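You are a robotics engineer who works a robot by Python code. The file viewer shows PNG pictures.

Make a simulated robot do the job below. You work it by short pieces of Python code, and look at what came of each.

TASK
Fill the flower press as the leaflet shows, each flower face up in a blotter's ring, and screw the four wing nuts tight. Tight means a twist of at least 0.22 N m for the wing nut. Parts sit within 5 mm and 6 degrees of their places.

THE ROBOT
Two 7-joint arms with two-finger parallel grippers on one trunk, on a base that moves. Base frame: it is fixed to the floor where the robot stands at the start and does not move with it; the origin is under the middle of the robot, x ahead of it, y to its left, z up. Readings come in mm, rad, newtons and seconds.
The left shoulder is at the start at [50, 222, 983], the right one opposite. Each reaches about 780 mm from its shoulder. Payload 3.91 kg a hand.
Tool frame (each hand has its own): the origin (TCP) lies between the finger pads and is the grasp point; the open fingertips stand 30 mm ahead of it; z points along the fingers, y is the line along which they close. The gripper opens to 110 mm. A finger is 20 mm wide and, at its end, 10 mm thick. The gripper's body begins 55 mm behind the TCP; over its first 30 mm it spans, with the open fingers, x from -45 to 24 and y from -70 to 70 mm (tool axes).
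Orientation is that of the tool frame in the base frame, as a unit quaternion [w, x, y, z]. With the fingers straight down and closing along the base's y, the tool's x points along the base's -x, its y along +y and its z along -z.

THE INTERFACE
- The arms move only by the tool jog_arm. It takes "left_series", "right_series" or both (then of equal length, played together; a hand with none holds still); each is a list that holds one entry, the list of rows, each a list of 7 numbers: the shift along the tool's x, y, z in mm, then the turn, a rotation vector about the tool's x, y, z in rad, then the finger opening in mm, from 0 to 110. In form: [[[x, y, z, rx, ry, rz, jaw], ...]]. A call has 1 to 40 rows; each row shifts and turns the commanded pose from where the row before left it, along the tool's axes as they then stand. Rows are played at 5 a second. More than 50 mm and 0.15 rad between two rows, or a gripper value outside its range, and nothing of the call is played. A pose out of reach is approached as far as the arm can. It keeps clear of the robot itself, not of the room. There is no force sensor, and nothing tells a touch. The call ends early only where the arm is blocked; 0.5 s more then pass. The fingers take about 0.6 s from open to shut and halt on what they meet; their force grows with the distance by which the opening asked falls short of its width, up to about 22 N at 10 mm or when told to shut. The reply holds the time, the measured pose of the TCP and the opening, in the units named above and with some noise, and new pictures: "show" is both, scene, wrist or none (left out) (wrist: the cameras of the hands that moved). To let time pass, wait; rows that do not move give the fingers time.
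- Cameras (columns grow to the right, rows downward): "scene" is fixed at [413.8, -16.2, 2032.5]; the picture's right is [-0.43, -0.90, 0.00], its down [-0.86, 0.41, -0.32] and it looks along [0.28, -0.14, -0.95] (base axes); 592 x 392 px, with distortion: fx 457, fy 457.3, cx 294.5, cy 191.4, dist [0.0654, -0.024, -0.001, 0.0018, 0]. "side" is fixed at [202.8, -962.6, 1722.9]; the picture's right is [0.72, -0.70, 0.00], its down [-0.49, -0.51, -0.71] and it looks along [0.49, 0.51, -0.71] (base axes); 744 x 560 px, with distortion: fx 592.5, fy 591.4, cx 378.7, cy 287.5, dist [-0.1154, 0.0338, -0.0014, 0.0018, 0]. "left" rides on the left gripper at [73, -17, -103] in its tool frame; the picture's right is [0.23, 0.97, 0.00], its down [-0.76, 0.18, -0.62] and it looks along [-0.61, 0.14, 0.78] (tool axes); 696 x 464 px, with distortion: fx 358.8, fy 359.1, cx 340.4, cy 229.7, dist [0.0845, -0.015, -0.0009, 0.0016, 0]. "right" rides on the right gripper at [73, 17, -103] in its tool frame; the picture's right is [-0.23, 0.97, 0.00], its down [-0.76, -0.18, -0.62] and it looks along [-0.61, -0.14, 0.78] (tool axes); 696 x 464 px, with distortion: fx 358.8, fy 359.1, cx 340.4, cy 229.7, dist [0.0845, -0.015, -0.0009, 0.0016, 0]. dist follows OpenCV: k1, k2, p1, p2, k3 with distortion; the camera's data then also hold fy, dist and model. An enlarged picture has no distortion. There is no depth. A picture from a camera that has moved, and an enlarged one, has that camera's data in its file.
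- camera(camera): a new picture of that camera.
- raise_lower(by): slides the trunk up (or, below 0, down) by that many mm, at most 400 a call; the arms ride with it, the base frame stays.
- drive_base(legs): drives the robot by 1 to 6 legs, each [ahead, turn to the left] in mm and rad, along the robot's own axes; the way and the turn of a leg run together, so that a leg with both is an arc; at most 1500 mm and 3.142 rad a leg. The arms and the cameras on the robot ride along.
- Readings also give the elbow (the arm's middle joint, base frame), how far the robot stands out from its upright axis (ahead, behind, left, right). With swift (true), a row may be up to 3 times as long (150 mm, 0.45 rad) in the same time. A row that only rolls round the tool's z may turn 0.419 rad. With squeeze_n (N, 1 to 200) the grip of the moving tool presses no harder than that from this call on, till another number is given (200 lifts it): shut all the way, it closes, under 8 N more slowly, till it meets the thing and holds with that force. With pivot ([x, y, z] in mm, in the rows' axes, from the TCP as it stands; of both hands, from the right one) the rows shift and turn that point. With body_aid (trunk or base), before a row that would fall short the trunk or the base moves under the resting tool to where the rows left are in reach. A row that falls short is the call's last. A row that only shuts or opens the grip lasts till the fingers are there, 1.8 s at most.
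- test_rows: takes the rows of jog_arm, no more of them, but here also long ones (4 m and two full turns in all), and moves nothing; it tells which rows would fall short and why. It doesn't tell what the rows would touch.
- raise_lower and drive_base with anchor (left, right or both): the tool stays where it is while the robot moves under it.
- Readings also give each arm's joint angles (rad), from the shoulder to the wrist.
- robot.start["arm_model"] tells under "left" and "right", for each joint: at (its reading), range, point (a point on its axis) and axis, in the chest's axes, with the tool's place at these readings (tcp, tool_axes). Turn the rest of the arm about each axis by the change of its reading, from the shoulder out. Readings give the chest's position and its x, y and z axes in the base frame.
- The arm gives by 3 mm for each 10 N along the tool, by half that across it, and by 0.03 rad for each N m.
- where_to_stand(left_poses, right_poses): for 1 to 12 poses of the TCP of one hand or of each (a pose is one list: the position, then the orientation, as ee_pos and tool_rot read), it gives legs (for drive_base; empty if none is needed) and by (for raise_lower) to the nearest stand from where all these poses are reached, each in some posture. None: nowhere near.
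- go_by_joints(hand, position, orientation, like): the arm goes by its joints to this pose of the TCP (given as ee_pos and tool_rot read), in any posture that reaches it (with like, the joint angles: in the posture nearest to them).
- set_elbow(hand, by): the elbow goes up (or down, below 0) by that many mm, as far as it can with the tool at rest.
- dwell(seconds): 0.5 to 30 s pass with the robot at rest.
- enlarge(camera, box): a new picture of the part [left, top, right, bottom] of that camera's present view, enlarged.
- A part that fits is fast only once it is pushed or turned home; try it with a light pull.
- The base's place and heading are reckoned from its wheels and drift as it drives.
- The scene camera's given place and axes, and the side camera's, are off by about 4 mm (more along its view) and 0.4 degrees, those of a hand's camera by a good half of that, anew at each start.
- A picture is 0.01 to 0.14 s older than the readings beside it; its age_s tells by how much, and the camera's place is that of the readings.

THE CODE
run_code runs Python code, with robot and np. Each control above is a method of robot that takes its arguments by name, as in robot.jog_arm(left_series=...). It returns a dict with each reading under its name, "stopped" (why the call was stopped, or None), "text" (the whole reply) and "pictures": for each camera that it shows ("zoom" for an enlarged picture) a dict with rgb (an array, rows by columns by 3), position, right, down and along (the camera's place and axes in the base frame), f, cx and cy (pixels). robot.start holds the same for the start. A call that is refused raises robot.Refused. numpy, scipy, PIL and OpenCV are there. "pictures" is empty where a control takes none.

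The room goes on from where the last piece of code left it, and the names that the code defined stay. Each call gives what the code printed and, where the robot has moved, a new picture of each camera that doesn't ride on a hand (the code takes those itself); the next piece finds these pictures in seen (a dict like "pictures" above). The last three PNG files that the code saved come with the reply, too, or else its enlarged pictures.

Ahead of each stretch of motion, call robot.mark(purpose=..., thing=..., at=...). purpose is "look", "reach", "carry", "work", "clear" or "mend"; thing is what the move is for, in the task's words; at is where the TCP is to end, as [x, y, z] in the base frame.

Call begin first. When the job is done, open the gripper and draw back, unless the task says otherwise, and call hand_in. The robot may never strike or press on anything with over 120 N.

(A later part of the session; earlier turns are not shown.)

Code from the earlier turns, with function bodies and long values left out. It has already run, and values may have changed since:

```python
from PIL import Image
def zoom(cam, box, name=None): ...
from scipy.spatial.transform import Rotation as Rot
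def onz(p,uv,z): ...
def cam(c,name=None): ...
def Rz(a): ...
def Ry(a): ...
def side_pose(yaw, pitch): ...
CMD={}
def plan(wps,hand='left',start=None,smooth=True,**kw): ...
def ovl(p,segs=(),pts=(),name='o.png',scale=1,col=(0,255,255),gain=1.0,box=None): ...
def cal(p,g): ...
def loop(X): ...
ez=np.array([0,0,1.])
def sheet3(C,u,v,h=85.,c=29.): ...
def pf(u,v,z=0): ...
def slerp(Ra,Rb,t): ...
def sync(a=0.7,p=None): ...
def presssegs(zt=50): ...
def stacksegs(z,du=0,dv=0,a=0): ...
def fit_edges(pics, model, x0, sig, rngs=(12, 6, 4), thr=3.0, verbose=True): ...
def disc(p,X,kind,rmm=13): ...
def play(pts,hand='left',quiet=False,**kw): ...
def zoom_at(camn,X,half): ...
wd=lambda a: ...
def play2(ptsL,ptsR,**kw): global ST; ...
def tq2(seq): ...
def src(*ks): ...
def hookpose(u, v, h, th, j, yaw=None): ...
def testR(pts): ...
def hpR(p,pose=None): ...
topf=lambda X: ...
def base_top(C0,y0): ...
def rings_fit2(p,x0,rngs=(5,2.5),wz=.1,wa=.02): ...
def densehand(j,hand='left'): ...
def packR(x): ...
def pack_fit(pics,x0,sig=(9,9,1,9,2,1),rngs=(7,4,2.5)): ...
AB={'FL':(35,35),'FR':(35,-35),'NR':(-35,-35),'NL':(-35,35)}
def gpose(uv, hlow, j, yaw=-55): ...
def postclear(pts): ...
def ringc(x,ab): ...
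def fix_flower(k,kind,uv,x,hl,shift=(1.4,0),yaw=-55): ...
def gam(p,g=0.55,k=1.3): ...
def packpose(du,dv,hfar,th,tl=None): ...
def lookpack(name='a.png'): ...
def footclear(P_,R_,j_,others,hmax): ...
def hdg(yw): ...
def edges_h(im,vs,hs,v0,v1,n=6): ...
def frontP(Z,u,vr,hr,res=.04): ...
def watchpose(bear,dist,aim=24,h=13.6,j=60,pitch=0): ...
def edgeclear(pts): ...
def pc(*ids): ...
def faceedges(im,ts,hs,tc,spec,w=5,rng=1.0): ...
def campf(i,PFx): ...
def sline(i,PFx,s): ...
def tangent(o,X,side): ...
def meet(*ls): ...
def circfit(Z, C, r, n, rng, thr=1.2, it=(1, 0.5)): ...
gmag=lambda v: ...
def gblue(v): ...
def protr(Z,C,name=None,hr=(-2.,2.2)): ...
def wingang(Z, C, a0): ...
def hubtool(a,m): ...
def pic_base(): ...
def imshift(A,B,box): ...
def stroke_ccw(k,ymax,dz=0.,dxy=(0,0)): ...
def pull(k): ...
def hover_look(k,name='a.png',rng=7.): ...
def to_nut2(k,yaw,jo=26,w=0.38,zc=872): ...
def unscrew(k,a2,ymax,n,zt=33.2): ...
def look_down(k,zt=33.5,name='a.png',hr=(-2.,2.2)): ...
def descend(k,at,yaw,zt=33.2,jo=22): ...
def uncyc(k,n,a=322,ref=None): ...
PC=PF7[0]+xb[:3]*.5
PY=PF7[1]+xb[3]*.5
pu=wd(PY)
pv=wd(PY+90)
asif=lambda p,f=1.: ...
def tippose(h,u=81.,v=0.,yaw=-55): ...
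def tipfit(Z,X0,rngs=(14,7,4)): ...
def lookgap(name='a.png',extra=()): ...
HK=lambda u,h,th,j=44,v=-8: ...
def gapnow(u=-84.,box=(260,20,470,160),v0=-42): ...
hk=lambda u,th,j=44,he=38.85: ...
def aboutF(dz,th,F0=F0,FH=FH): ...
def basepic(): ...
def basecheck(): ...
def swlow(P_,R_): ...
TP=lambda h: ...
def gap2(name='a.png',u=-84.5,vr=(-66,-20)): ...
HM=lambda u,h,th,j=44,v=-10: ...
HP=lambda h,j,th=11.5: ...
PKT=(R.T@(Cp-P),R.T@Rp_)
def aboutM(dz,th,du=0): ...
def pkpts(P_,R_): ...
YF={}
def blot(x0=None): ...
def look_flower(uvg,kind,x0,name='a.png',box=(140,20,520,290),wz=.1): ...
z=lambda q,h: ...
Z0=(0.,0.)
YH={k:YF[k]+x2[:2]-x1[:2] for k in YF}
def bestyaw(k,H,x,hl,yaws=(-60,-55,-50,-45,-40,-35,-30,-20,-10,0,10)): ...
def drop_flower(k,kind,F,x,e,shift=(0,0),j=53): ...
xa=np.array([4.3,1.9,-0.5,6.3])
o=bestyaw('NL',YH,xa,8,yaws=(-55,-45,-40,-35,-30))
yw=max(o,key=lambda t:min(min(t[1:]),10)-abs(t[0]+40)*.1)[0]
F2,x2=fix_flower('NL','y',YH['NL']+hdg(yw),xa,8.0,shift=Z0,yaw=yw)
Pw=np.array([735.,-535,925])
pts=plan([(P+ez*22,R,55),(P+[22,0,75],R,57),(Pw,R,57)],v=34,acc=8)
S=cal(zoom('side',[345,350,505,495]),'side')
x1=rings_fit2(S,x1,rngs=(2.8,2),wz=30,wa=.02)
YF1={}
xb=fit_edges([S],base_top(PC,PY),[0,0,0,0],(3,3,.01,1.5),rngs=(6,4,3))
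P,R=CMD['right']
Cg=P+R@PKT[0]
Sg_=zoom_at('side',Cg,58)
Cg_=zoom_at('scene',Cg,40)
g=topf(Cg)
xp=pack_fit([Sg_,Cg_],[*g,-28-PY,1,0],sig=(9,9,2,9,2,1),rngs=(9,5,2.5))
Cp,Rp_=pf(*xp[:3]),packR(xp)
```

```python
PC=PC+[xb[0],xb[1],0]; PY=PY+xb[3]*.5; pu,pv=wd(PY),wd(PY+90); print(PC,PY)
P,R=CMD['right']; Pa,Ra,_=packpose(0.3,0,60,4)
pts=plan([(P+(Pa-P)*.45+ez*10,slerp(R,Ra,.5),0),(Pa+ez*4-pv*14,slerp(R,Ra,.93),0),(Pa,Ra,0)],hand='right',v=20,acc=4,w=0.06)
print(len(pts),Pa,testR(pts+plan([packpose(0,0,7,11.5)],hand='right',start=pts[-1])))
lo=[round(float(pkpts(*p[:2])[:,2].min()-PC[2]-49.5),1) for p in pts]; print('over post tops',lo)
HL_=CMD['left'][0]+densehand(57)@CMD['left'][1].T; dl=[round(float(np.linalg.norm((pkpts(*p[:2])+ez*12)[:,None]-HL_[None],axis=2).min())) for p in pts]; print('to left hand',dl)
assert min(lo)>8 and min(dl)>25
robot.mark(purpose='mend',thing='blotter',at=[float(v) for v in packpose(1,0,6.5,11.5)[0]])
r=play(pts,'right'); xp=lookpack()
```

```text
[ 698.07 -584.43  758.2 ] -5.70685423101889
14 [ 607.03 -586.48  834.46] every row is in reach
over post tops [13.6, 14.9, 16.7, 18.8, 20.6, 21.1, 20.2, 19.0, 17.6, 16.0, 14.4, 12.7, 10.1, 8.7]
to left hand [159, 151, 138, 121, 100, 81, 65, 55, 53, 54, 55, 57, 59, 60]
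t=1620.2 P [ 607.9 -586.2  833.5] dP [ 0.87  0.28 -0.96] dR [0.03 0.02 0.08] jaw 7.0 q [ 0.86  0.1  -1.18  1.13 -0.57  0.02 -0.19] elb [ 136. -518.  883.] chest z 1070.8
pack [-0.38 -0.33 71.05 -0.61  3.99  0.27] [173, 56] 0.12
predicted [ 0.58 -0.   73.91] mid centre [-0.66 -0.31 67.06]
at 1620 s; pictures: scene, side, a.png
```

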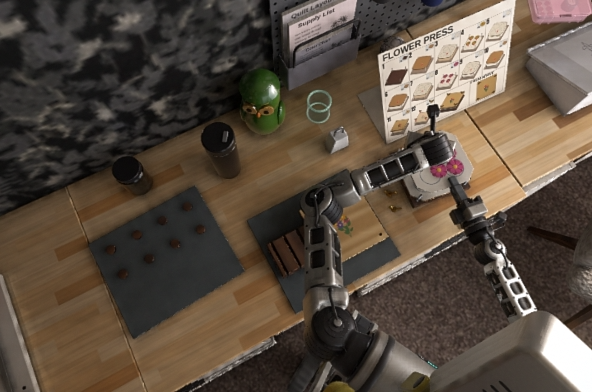

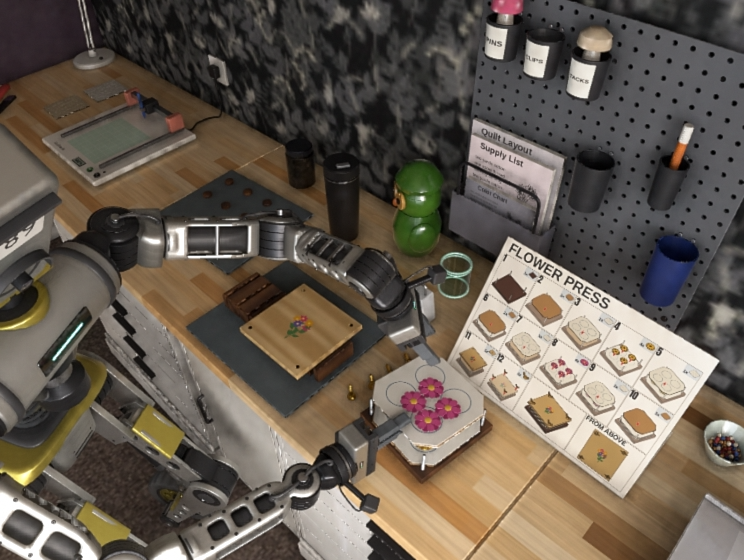

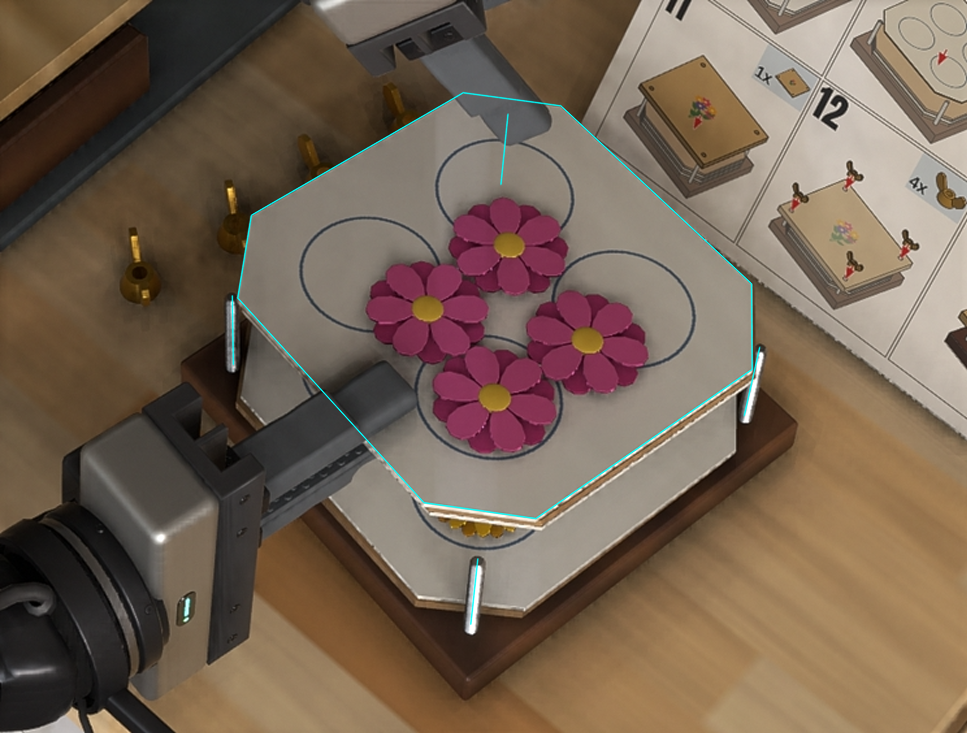

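```python
P,R=CMD['right']; Cp,Rp_=pf(*xp[:3]),packR(xp); TL=R.T@(Cp-Rp_[:,2]*4-P); print(TL)
def packpose2(du,dv,hfar,th,dy=0.5):
    R_=side_pose(PY+dy,th); C=pf(du,dv,hfar+85*np.sin(np.radians(th))+4*np.cos(np.radians(th))); return C-R_@TL,R_,0
def lookpack(name='a.png',hs=1.):
    P,R=CMD['right']; Cg=P+R@(TL+[0,-4,0]); S=cal(zoom('side',[345,335,505,490]),'side'); Cc=cal(zoom('scene',[385,120,495,215]),'scene')
    th=np.degrees(np.arcsin(-R[2,2])); xp=pack_fit([S,Cc],[*topf(Cg),0,th,0],sig=(9,9,hs,9,.7,.7),rngs=(6,4,2.5))
    Cp,Rp_=pf(*xp[:3]),packR(xp); print('predicted',topf(Cg),'mid centre',topf(Cp-Rp_[:,2]*4),'far edge underside',topf(Cp-Rp_[:,2]*7.8+Rp_[:,0]*85))
    ovl(S,loop(sheet3(Cp,Rp_[:,0],Rp_[:,1]))+presssegs(49.5)[:4],name=name,scale=1.3); return xp
BP0=basepic()
pts=plan([packpose2(0,0,50,5.5),packpose2(0,0,38,8),packpose2(0.3,0,22,10.8)],hand='right',v=5,acc=2.5,w=0.025); print(len(pts),edgeclear([(p[0],p[1],7) for p in pts]))
r=play(pts,'right'); basecheck(); xp=lookpack()
P,R=CMD['right']; Z=hpR(zoom('right',(330,0,620,190))); ovl(Z,stacksegs(5.7,1.8,.6,-.6)+presssegs(49.5),name='b.png',scale=1.3,gain=1.3)
im,vs,hs=frontP(Z,-84.5,(-66,-20),(-8,30))
for v0 in(-50,-35): print(v0,edges_h(im,vs,hs,v0,v0+6,8))
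```

```text
[-10.78   2.92  90.15]
6 [28.0, 27.2, 26.3, 24.8, 22.7, 21.4]
t=1624.1 P [ 610.7 -587.   819.8] dP [ 0.95  0.22 -0.02] dR [ 0.13  0.16 -0.16] jaw 7.0 q [ 1.03  0.13 -1.44  1.11 -0.43 -0.06 -0.07] elb [ 146. -543.  917.] chest z 1070.8
base shift px (np.int64(0), np.int64(0), 0.99)
pack [ 1.55 -0.04 44.66 -0.16 11.02  0.21] [173, 66] 0.14
predicted [ 1.05  0.01 45.79] mid centre [ 0.79 -0.03 40.73] far edge underside [83.49 -0.24 20.76]
-50 [(28.08, 5.9), (22.64, 6.4), (19.88, 9.1), (19.44, 9.8), (10.28, 6.9), (8.32, 15.9), (7.44, 6.9), (3.52, 18.2)]
-35 [(23.04, 2.3), (20.2, 2.3), (10.28, 7.5), (9.92, 3.7), (8.36, 16.7), (7.4, 9.9), (3.48, 17.7), (1.48, 2.5)]
at 1628 s; pictures: scene, side, a.png, b.png
```

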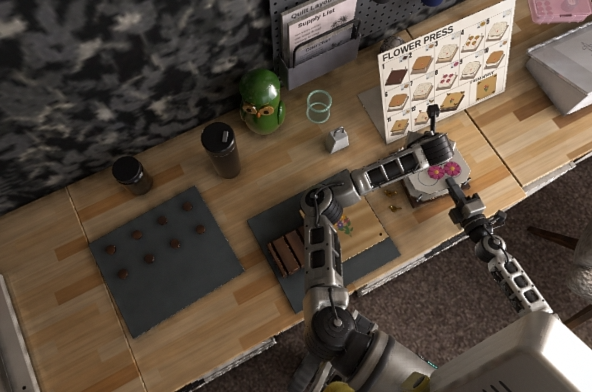

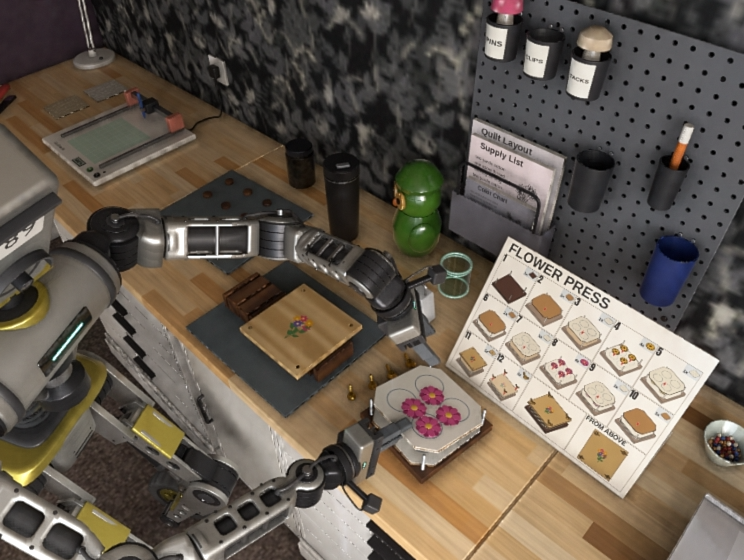

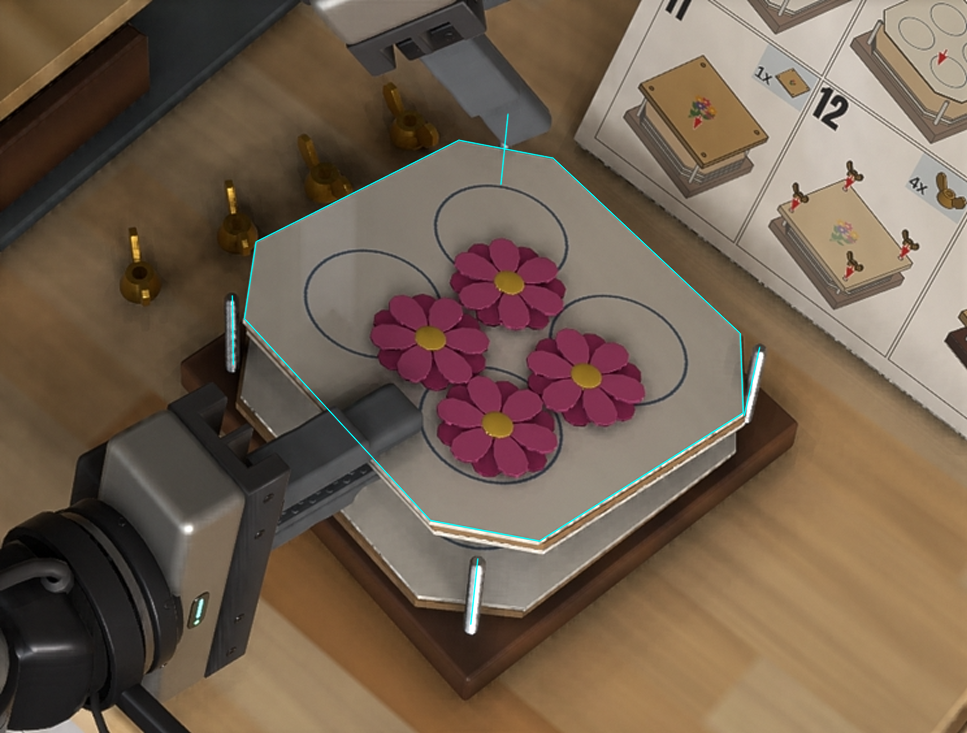

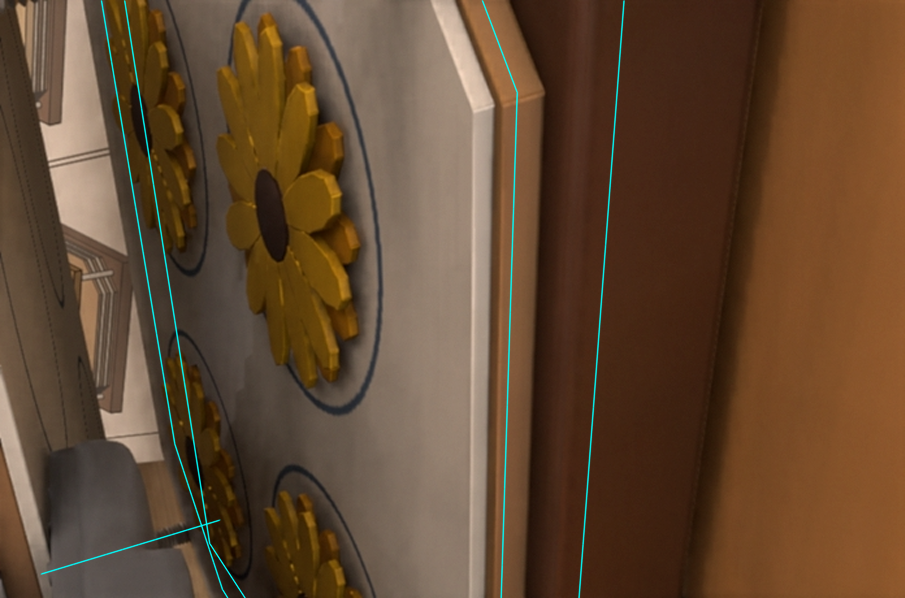

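```python
P,R=CMD['right']; P=P-ez*3.9; CMD['right']=(P,R); Cp,Rp_=pf(*xp[:3]),packR(xp); TL=R.T@(Cp-Rp_[:,2]*4-P); print(TL)
pts=plan([packpose2(1.2,0,6.9,11.8)],hand='right',v=4,acc=2,w=0.025); print(edgeclear([(p[0],p[1],7) for p in pts])); r=play(pts,'right'); basecheck(); xp=lookpack()
P,R=CMD['right']; Z=hpR(zoom('right',(300,0,590,190))); ovl(Z,stacksegs(5.7,1.8,.6,-.6)+presssegs(49.5),name='b.png',scale=1.3,gain=1.3)
im,vs,hs=frontP(Z,-83.2,(-66,-20),(-8,30))
for v0 in(-50,-35): print(v0,edges_h(im,vs,hs,v0,v0+6,8))
T=topf(P+R@[0,3.6,30]); print(T)
```

```text
[-10.75   0.1   90.11]
[15.8, 12.6, 9.4, 7.7]
t=1632.0 P [ 610.3 -587.9  808.4] dP [-0.17 -0.64  3.47] dR [ 0.07 -0.25 -0.16] jaw 7.0 q [ 1.    0.11 -1.42  1.07 -0.45 -0.03 -0.08] elb [ 148. -537.  912.] chest z 1070.8
base shift px (np.int64(0), np.int64(0), 0.99)
pack [ 2.21 -0.26 32.45 -0.11 11.62  0.37] [171, 67] 0.17
predicted [ 2.02  0.01 32.11] mid centre [ 1.41 -0.24 28.53] far edge underside [83.9  -0.37  7.69]
-50 [(21.32, 9.0), (16.4, 7.1), (14.08, 8.0), (13.72, 9.0), (6.08, 10.4), (4.08, 17.3), (3.4, 10.9), (-0.6, 17.0)]
-35 [(29.12, 4.3), (28.24, 10.3), (18.76, 5.6), (17.84, 4.0), (6.08, 10.2), (4.12, 14.8), (3.32, 10.4), (-0.68, 15.7)]
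[-58.26 -11.27  37.07]
at 1636 s; pictures: scene, side, a.png, b.png
```

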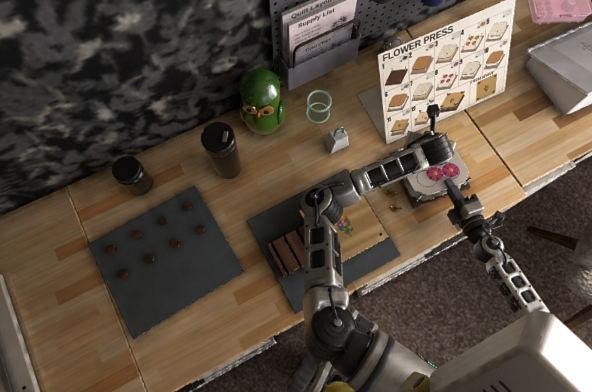

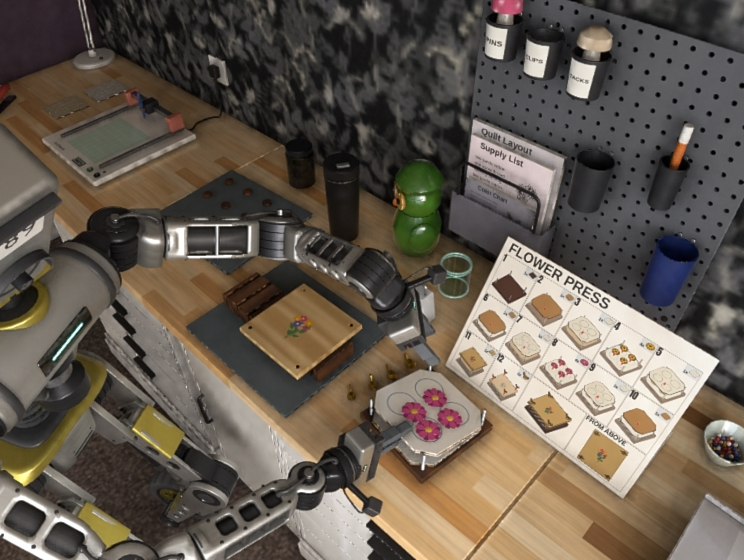

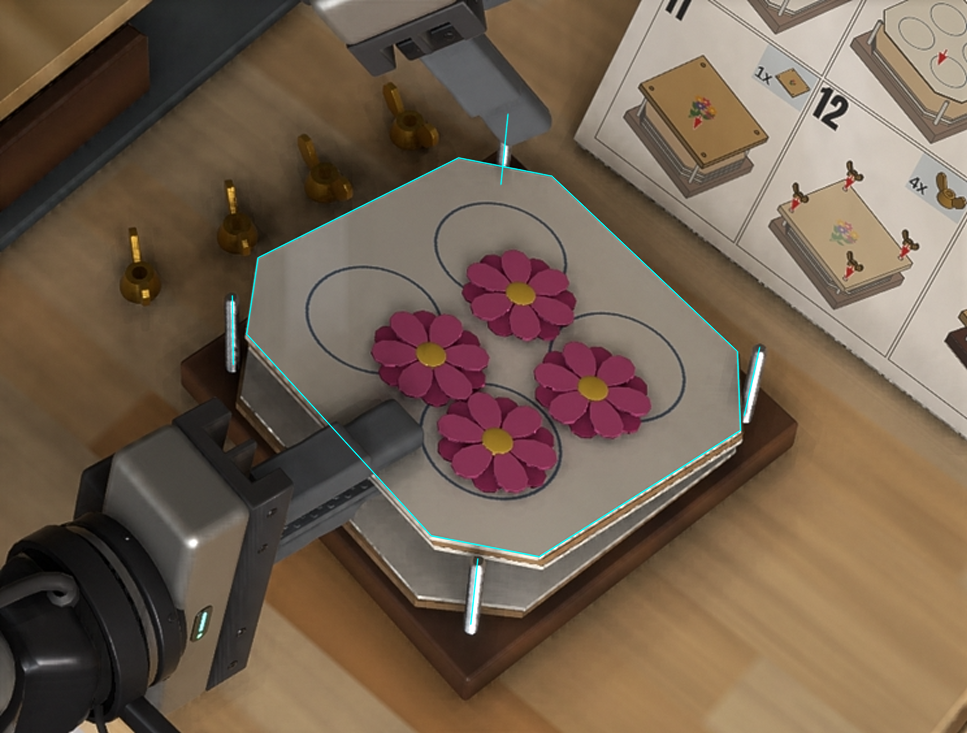

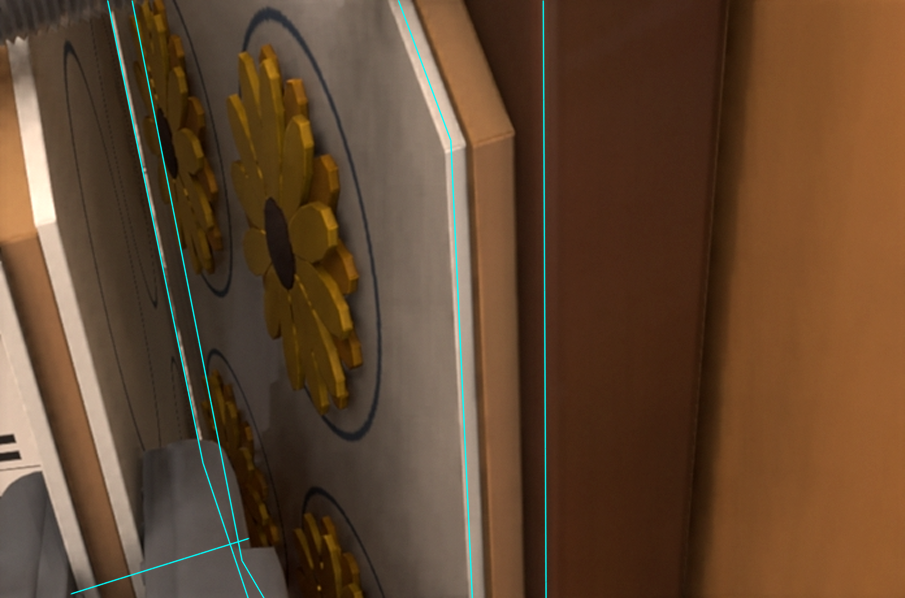

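```python
t12=np.tan(np.radians(11.8)); YW=PY+.5; HQ=lambda u,h,th,j:hookpose(u,T[1],h,th,j,yaw=YW)
A=[HQ(T[0],T[2]-d,11.8,j) for d,j in((.7,7.2),(1.3,11),(1.6,16),(1.8,21))]; A[0]=(*A[0][:2],0)
A+=[HQ(T[0]-d,T[2]-2+d*t12*.6,11.9,j) for d,j in((1.5,26),(3.5,31),(6,35))]
B=plan([HQ(-69,31,13,38),HQ(-75,24,15.5,42),HQ(-80,18.5,18.5,44),HQ(-82,16.7,19,44)],hand='right',start=A[-1],v=3.4,acc=3,w=0.03)[:-1]
C_=[HQ(u,h,19,44) for u,h in((-82.3,16.6),(-84.5,15.3),(-86.3,14.0),(-87.8,13.1),(-89.2,12.6),(-90.6,12.4),(-92,12.5),(-93.5,13),(-94.5,14))]
pts=A+B+C_; print(len(pts),testR(pts),min(edgeclear([(p[0],p[1],max(p[2],7)) for p in pts])))
robot.mark(purpose='clear',thing='blotter',at=[float(v) for v in pts[-1][0]])
r=play(pts,'right',squeeze_n=200); basecheck()
S=cal(zoom('side',[345,350,505,495]),'side'); xm=rings_fit2(S,[-2.5,0,0,17.6],wz=30); ovl(S,stacksegs(17.6,*xm[:3]),name='b.png',scale=1.3)
Z=hpR(zoom('right',[260,0,550,190])); Image.fromarray(gam(Z)).save('a.png')
im,vs,hs=frontP(Z,-86,(-66,-20),(-4,30))
for v0 in(-50,-35): print(v0,edges_h(im,vs,hs,v0,v0+6,10))
```

```text
22 every row is in reach 7.0
t=1643.7 P [ 581.2 -584.2  807.3] dP [-0.6   0.13  4.53] dR [ 0.01 -0.09 -0.26] jaw 43.8 q [ 1.22  0.22 -1.74  1.26 -0.23 -0.17  0.02] elb [ 133. -573.  964.] chest z 1070.8
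base shift px (np.int64(0), np.int64(0), 0.99)
rings [-3.48 -0.48 -0.41 17.6 ] 183 0.12
-50 [(24.44, 14.0), (22.92, 6.1), (21.56, 8.4), (12.64, 10.9), (8.84, 17.8), (6.6, 30.9), (5.12, 22.6), (3.08, 20.2), (2.48, 16.9), (-1.44, 21.1)]
-35 [(29.04, 4.8), (21.8, 4.3), (14.68, 5.2), (12.68, 9.4), (8.8, 16.9), (6.52, 32.5), (5.16, 22.8), (3.12, 18.0), (2.44, 17.0), (-1.48, 19.9)]
at 1644 s; pictures: scene, side, b.png, a.png
```

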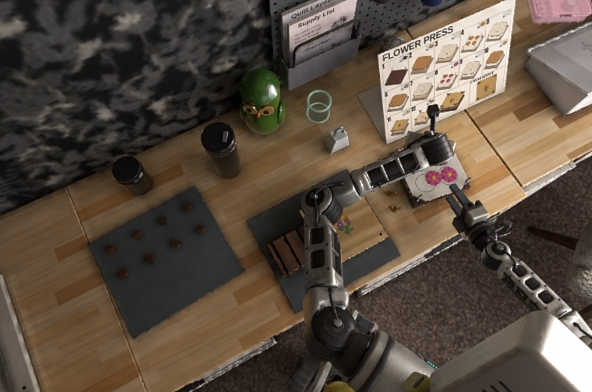

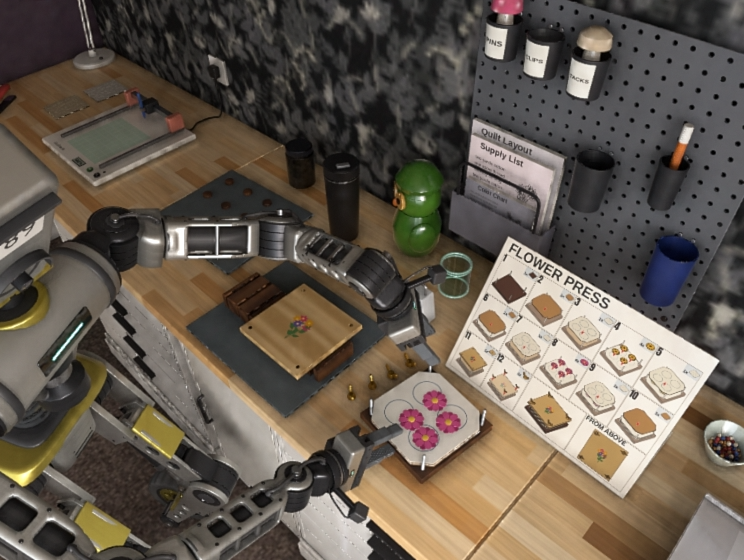

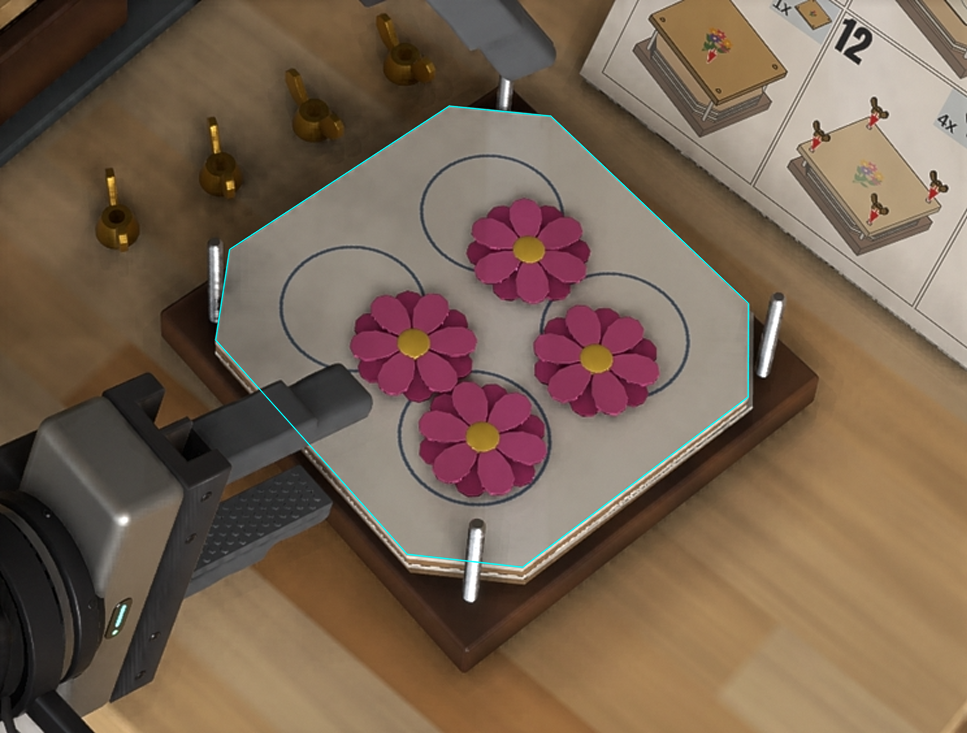

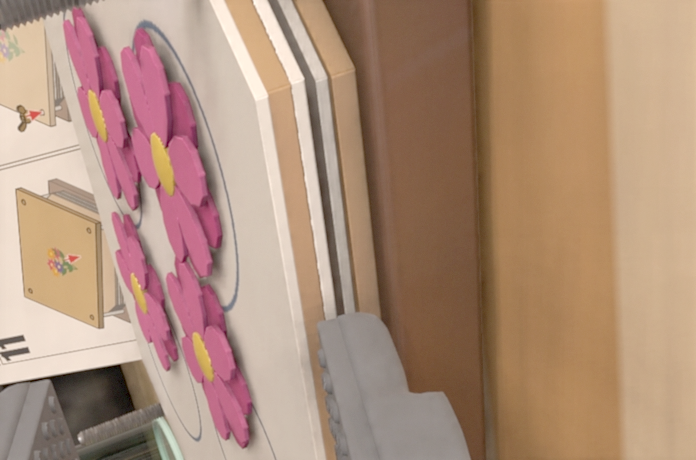

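```python
HN=lambda u,h,v=-5:hookpose(u,v,h,19,44,yaw=PY)
robot.mark(purpose='mend',thing='blotter',at=[float(v) for v in HN(-82.5,22.9)[0]])
pts=[HN(-94.5,16.5,-10),HN(-93,20,-8),HN(-90.5,22.3,-6),HN(-88,22.9),HN(-86.2,22.9),HN(-84.8,22.9),HN(-83.8,22.9)]
play(pts,'right')
S=cal(zoom('side',[345,350,505,495]),'side'); xm=rings_fit2(S,[-2,0,0,17.6],wz=30)
Z=hpR(zoom('right',[260,0,550,190])); Image.fromarray(gam(Z)).save('a.png')
```

```text
t=1645.3 P [ 593.5 -579.7  816.3] dP [ 0.41 -0.73  4.63] dR [-0.03 -0.05  0.31] jaw 43.8 q [ 1.28  0.18 -1.79  1.25 -0.25 -0.19  0.11] elb [ 145. -571.  979.] chest z 1068.5
rings [-2.28 -0.24 -0.53 17.6 ] 172 0.09
at 1645 s; pictures: scene, side, a.png
```

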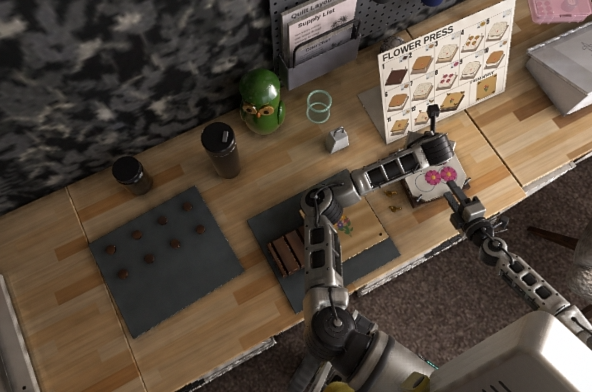

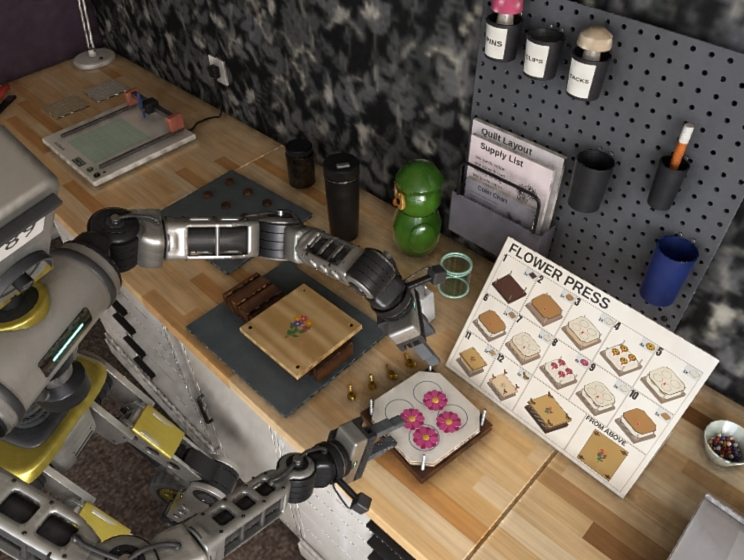

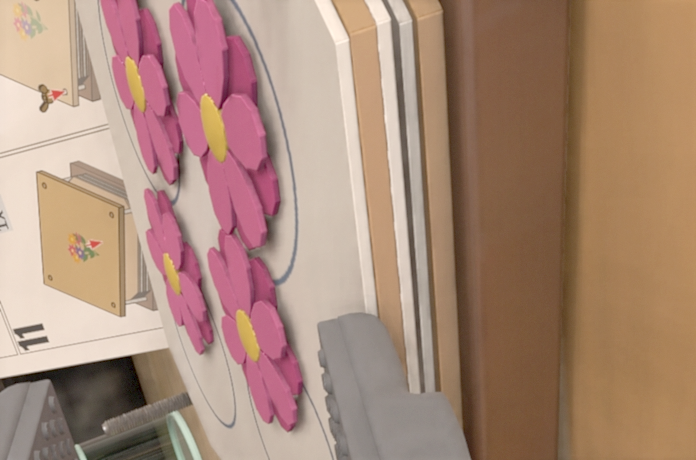

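```python
play([HN(-83,22.9),HN(-82.2,22.9),HN(-81.7,22.9)],'right')
S=cal(zoom('side',[345,350,505,495]),'side'); xm=rings_fit2(S,[-.5,0,-.5,17.6],wz=30); basecheck()
Z=hpR(zoom('right',[260,0,550,190])); Image.fromarray(gam(Z)).save('a.png')
PF={}
for k,uv in dict(FL=(529,249),FR=(597,358),NR=(482,437),NL=(414,343)).items():
    X=onz(S,(np.array(uv)+.5)/1.3-.5,PC[2]+17.6+3.7)+pu*3; uv2,r_=disc(S,X,'p'); PF[k]=topf(onz(S,uv2,X[2]))[:2]; print(k,PF[k],PF[k]-ringc(xm,AB[k]))
for k in PF: o=bestyaw(k,PF,xm,19.3,yaws=(-70,-55,-40,-25,-10,5,20))
```

```text
t=1646.2 P [ 595.6 -578.3  816.5] dP [0.42 0.88 4.83] dR [-0.03 -0.05  0.31] jaw 43.8 q [ 1.28  0.17 -1.79  1.24 -0.25 -0.19  0.12] elb [ 149. -570.  979.] chest z 1068.5
rings [ 0.1   0.1  -0.65 17.6 ] 173 0.12
base shift px (np.int64(0), np.int64(0), 0.99)
FL [33.56 11.52] [ -1.94 -23.18]
FR [ 20.49 -40.05] [-14.21  -4.76]
NR [-34.78 -38.13] [ 0.51 -3.63]
NL [-28.45   7.69] [  6.04 -27.81]
FL (-70, 23.9, 7.9, 5.6, 9.4)
FL (-55, 24.7, 11.4, 1.1, 12.1)
FL (-40, 28.8, 11.7, -7.1, 17.4)
FL (-25, 29.0, 11.6, -9.0, 15.7)
FL (-10, 29.5, 15.9, -7.6, 16.5)
FL (5, 33.4, 24.8, -0.4, 20.1)
FL (20, 39.7, 28.8, 9.3, 27.2)
FR (-70, 33.4, 28.8, 2.9, 14.3)
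FR (-55, 41.4, 40.6, 6.0, 11.3)
FR (-40, 29.9, 33.2, -3.2, 2.4)
FR (-25, 26.5, 29.5, -8.7, -6.7)
FR (-10, 30.9, 21.8, -9.3, -12.9)
FR (5, 26.3, 13.6, -4.9, -13.7)
FR (20, 19.2, 12.5, 4.2, -9.3)
NR (-70, 8.4, 12.6, -1.6, 1.9)
NR (-55, 8.8, 12.3, 5.7, 2.6)
NR (-40, 5.7, 11.0, -4.2, -6.7)
NR (-25, 6.4, 7.9, -13.2, -15.3)
NR (-10, 14.0, 13.2, -15.8, -17.4)
NR (5, 22.1, 22.4, -13.7, -14.7)
NR (20, 29.6, 28.6, -4.4, -5.5)
NL (-70, 26.5, 28.5, 2.0, 23.4)
NL (-55, 27.2, 30.2, 0.6, 27.0)
NL (-40, 26.1, 31.0, -9.1, 19.0)
NL (-25, 26.7, 26.4, -16.2, 13.9)
NL (-10, 30.5, 19.3, -15.7, 13.4)
NL (5, 27.8, 10.1, -9.2, 14.4)
NL (20, 25.9, 8.0, 0.6, 19.2)
at 1646 s; pictures: scene, side, a.png
```

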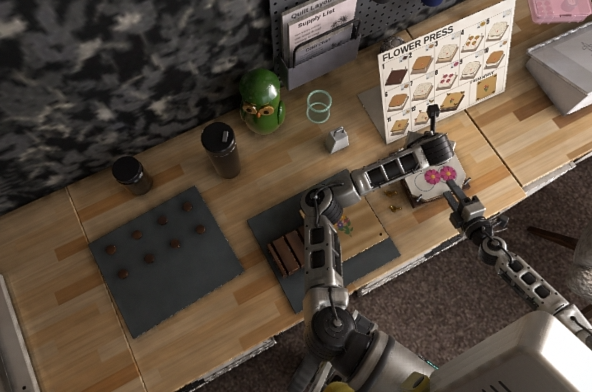

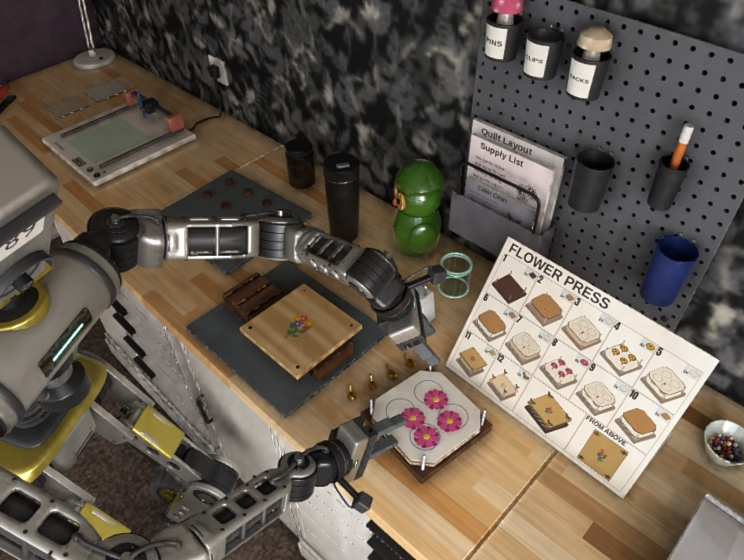

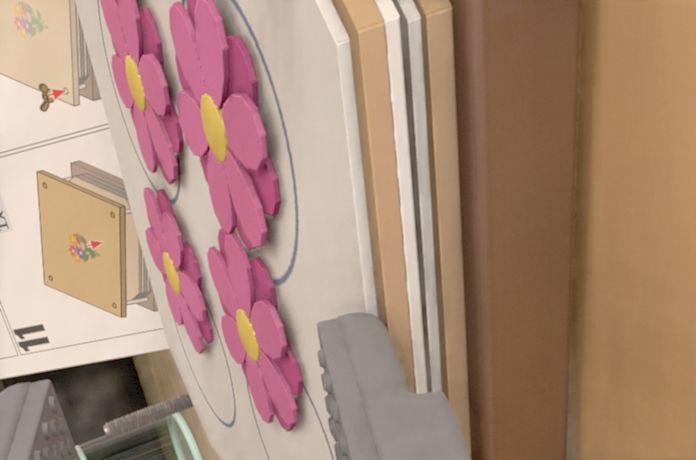

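```python
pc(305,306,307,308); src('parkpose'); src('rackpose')
def seqtest(order,H,x,hl):
    H=dict(H); P,R=CMD['left']; j0=57; allp=[]
    for k,yw in order:
        oth={q:H[q] for q in H if q!=k}; Pf,Rf,_=gpose(H[k]+hdg(yw),hl,57,yw); tg=ringc(x,AB[k]); Pt,Rt,_=gpose(tg+hdg(yw),hl,53,yw)
        allp+=[(Pf+ez*15,Rf,57),(Pf,Rf,57),(Pt,Rt,53)]
        way=min(np.linalg.norm(H[k]+(tg-H[k])*s-c)-47 for s in np.linspace(0.1,1,10) for c in oth.values())
        print(k,yw,'posts',postclear([(Pf,Rf,57),(Pt,Rt,53)]),'feet',min(footclear(Pf,Rf,57,oth,x[3]+6).values()),min(footclear(Pt,Rt,53,oth,x[3]+6).values()),'way',round(way,1)); H[k]=tg
    print(tq2(allp))
seqtest([('FL',-66),('FR',-55),('NL',-62),('NR',-50)],PF,xm,19.3)
seqtest([('FL',20),('NL',25),('NR',20),('FR',-10)],PF,xm,19.3)
seqtest([('FL',-66),('NL',-68),('NR',-62),('FR',-50)],PF,xm,19.3)
```

```text
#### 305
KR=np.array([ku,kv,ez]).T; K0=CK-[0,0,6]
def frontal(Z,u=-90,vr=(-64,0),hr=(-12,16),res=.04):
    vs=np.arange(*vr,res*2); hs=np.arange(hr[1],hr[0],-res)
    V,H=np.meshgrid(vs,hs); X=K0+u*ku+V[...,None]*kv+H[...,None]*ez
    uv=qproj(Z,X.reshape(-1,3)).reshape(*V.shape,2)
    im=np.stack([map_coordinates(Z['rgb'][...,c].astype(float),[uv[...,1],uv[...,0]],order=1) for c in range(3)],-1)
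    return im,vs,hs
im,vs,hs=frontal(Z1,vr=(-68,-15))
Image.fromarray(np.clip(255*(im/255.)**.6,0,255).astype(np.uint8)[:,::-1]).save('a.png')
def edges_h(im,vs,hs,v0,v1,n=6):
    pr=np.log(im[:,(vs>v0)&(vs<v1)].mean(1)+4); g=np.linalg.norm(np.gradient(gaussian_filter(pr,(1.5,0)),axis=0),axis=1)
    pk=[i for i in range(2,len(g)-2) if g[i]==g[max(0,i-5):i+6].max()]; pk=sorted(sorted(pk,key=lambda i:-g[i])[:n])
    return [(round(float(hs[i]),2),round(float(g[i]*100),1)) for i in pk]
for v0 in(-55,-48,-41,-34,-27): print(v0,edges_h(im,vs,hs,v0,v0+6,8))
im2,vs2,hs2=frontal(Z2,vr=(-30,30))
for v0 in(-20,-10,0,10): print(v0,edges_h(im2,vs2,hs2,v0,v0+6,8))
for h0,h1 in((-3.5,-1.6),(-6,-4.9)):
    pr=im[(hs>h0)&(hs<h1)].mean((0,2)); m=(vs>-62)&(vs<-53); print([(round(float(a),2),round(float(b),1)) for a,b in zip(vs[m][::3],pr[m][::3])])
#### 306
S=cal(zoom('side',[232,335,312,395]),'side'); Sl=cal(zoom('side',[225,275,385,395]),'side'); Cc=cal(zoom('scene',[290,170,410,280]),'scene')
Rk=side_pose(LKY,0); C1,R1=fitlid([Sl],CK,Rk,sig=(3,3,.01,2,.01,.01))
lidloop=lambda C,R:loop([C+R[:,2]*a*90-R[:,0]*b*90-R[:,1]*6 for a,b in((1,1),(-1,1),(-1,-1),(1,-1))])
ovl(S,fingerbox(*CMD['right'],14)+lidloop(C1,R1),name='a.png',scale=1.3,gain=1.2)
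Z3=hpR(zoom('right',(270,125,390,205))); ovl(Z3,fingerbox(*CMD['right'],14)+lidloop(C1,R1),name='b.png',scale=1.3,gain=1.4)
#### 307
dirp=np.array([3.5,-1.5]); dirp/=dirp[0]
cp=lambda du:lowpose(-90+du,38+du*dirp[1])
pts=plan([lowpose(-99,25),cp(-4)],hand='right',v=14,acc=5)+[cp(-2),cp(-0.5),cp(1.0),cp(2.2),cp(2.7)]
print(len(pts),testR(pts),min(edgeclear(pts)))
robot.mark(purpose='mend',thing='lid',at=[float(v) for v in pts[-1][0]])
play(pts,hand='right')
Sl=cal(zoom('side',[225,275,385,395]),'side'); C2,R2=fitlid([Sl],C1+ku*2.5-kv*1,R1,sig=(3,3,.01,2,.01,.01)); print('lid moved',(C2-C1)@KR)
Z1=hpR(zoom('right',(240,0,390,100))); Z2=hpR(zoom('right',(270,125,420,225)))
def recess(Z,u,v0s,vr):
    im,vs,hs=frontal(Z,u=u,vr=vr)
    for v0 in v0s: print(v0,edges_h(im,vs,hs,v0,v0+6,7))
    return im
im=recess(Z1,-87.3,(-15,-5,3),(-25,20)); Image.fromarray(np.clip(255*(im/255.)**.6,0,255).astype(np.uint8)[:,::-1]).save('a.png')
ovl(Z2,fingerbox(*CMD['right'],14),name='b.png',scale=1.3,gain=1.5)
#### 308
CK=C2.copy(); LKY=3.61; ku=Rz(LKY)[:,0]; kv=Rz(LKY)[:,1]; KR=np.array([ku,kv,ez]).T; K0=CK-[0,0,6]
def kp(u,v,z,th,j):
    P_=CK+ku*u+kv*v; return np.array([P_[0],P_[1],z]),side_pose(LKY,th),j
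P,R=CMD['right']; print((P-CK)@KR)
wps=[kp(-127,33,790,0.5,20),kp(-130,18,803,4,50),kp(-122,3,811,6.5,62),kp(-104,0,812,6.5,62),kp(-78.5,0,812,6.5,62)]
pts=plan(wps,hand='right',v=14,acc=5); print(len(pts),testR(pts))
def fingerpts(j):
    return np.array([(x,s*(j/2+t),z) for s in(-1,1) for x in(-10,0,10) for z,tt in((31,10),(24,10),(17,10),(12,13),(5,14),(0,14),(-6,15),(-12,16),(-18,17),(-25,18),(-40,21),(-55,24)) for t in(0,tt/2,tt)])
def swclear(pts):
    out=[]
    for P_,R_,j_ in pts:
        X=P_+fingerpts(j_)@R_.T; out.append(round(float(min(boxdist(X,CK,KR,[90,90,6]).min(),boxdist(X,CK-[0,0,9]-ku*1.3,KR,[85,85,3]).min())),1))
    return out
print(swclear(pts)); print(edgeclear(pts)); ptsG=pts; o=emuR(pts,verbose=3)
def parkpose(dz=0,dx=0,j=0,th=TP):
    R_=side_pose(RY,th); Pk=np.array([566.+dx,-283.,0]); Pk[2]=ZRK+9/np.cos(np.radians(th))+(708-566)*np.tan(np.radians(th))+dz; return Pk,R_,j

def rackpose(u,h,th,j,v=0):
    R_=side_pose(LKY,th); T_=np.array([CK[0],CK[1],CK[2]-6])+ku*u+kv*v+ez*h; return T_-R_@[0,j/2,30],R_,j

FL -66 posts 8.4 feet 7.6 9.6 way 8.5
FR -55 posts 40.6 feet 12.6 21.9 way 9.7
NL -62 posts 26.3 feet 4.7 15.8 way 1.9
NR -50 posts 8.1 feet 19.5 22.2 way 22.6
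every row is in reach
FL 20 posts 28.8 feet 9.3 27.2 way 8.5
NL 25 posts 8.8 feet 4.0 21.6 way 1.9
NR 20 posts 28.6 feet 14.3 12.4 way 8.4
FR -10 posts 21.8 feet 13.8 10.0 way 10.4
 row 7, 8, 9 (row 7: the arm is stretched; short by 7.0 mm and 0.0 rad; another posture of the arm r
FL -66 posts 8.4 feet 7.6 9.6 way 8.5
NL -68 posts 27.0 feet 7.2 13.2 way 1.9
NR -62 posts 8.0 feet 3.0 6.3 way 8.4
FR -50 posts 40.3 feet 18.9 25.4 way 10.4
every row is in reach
at 1646 s; pictures: scene, side
```

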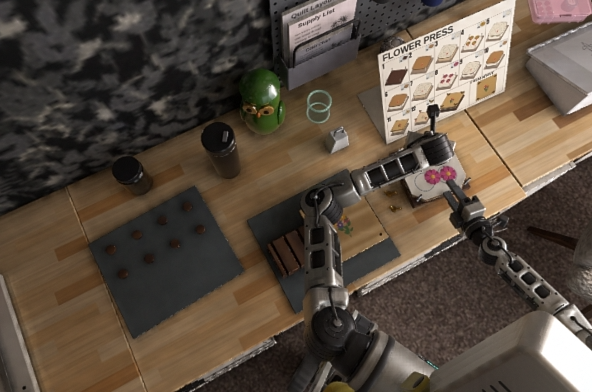

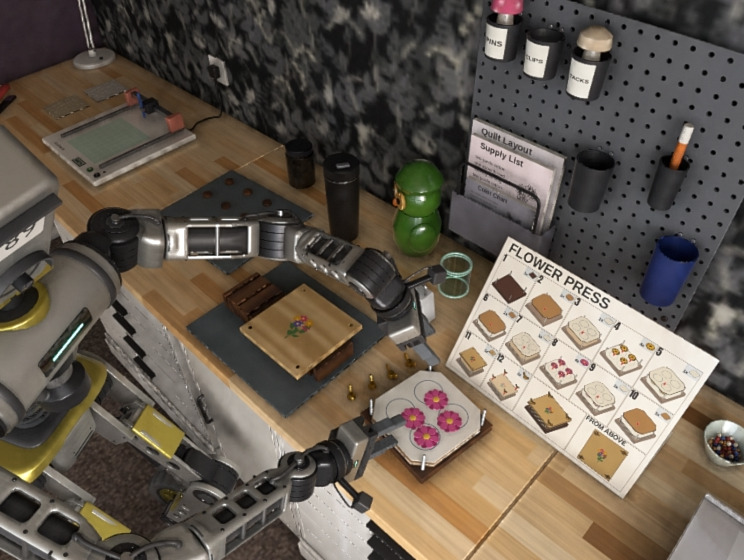

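```python
P,R=CMD['right']; WB=watchpose(27,365,30,h=9.5,j=36)
ptsR=plan([(P-pu*14+ez*1,R,44),(P-pu*62-pv*16-ez*2,slerp(R,WB[1],.3),42),(WB[0]+[4,30,5],slerp(R,WB[1],.9),37),WB],hand='right',v=30,acc=8)
print(WB[0],len(ptsR),testR(ptsR),edgeclear(ptsR))
offL=np.array([2.0,1.0]); xa=np.array([*(xm[:2]+offL),xm[2],18.0]); PH={k:PF[k]+offL for k in PF}
P,R=CMD['left']; uv=PH['FL']+hdg(-66); Pg,Rg_,_=gpose(uv,18+13,57,-66)
ptsL=plan([((P+Pg)/2+ez*12,slerp(R,Rg_,.7),57),(Pg+ez*20,Rg_,57),(Pg,Rg_,57)],v=26,acc=7); nx=[gpose(uv,19.6,57,-66)]
print(len(ptsL),tq2(ptsL+nx),postclear(ptsL+nx))
assert min(edgeclear(ptsR))>6 and 'every' in testR(ptsR)
robot.mark(purpose='mend',thing='pink flower',at=[float(v) for v in nx[0][0]])
play2(ptsL,ptsR); sync(0.6,cam('left'))
F,x2,r_=look_flower(PH['FL'],'p',xa); print(F,x2,F-ringc(x2,AB['FL']))
R0_=robot.camera(camera='right')['pictures']['right']; ovl(hpR(R0_),presssegs(49.5),name='b.png',scale=1.3,gain=1.2)
```

```text
[ 479.53 -682.63  784.7 ] 9 every row is in reach [24.1, 22.9, 24.6, 31.9, 26.8, 20.9, 19.2, 17.4, 16.7]
8 every row is in reach 21.5
left 1648.4 [ 732.2 -567.9  819.6] [ 0.07  1.85 -0.58] [-0.04  0.06  0.25] 56.8 [1.052, 0.621, -0.96, 1.278, 0.888, -1.218, -2.738]
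right 1648.4 [ 479.7 -684.1  788.7] [ 0.17 -1.47  4.  ] [-0.24 -0.22  0.25] 36.5 [0.66, 0.307, -0.805, 1.045, -0.632, 0.543, -0.323]
sync [-0.23  1.5  -0.15] [-0.07  0.08  0.26]
rings [ 2.48  1.8  -0.32 19.22] 75 0.05
[36.16 13.74] [ 2.48  1.8  -0.32 19.22] [ -1.51 -22.86]
at 1648 s; pictures: scene, side, a.png, b.png
```

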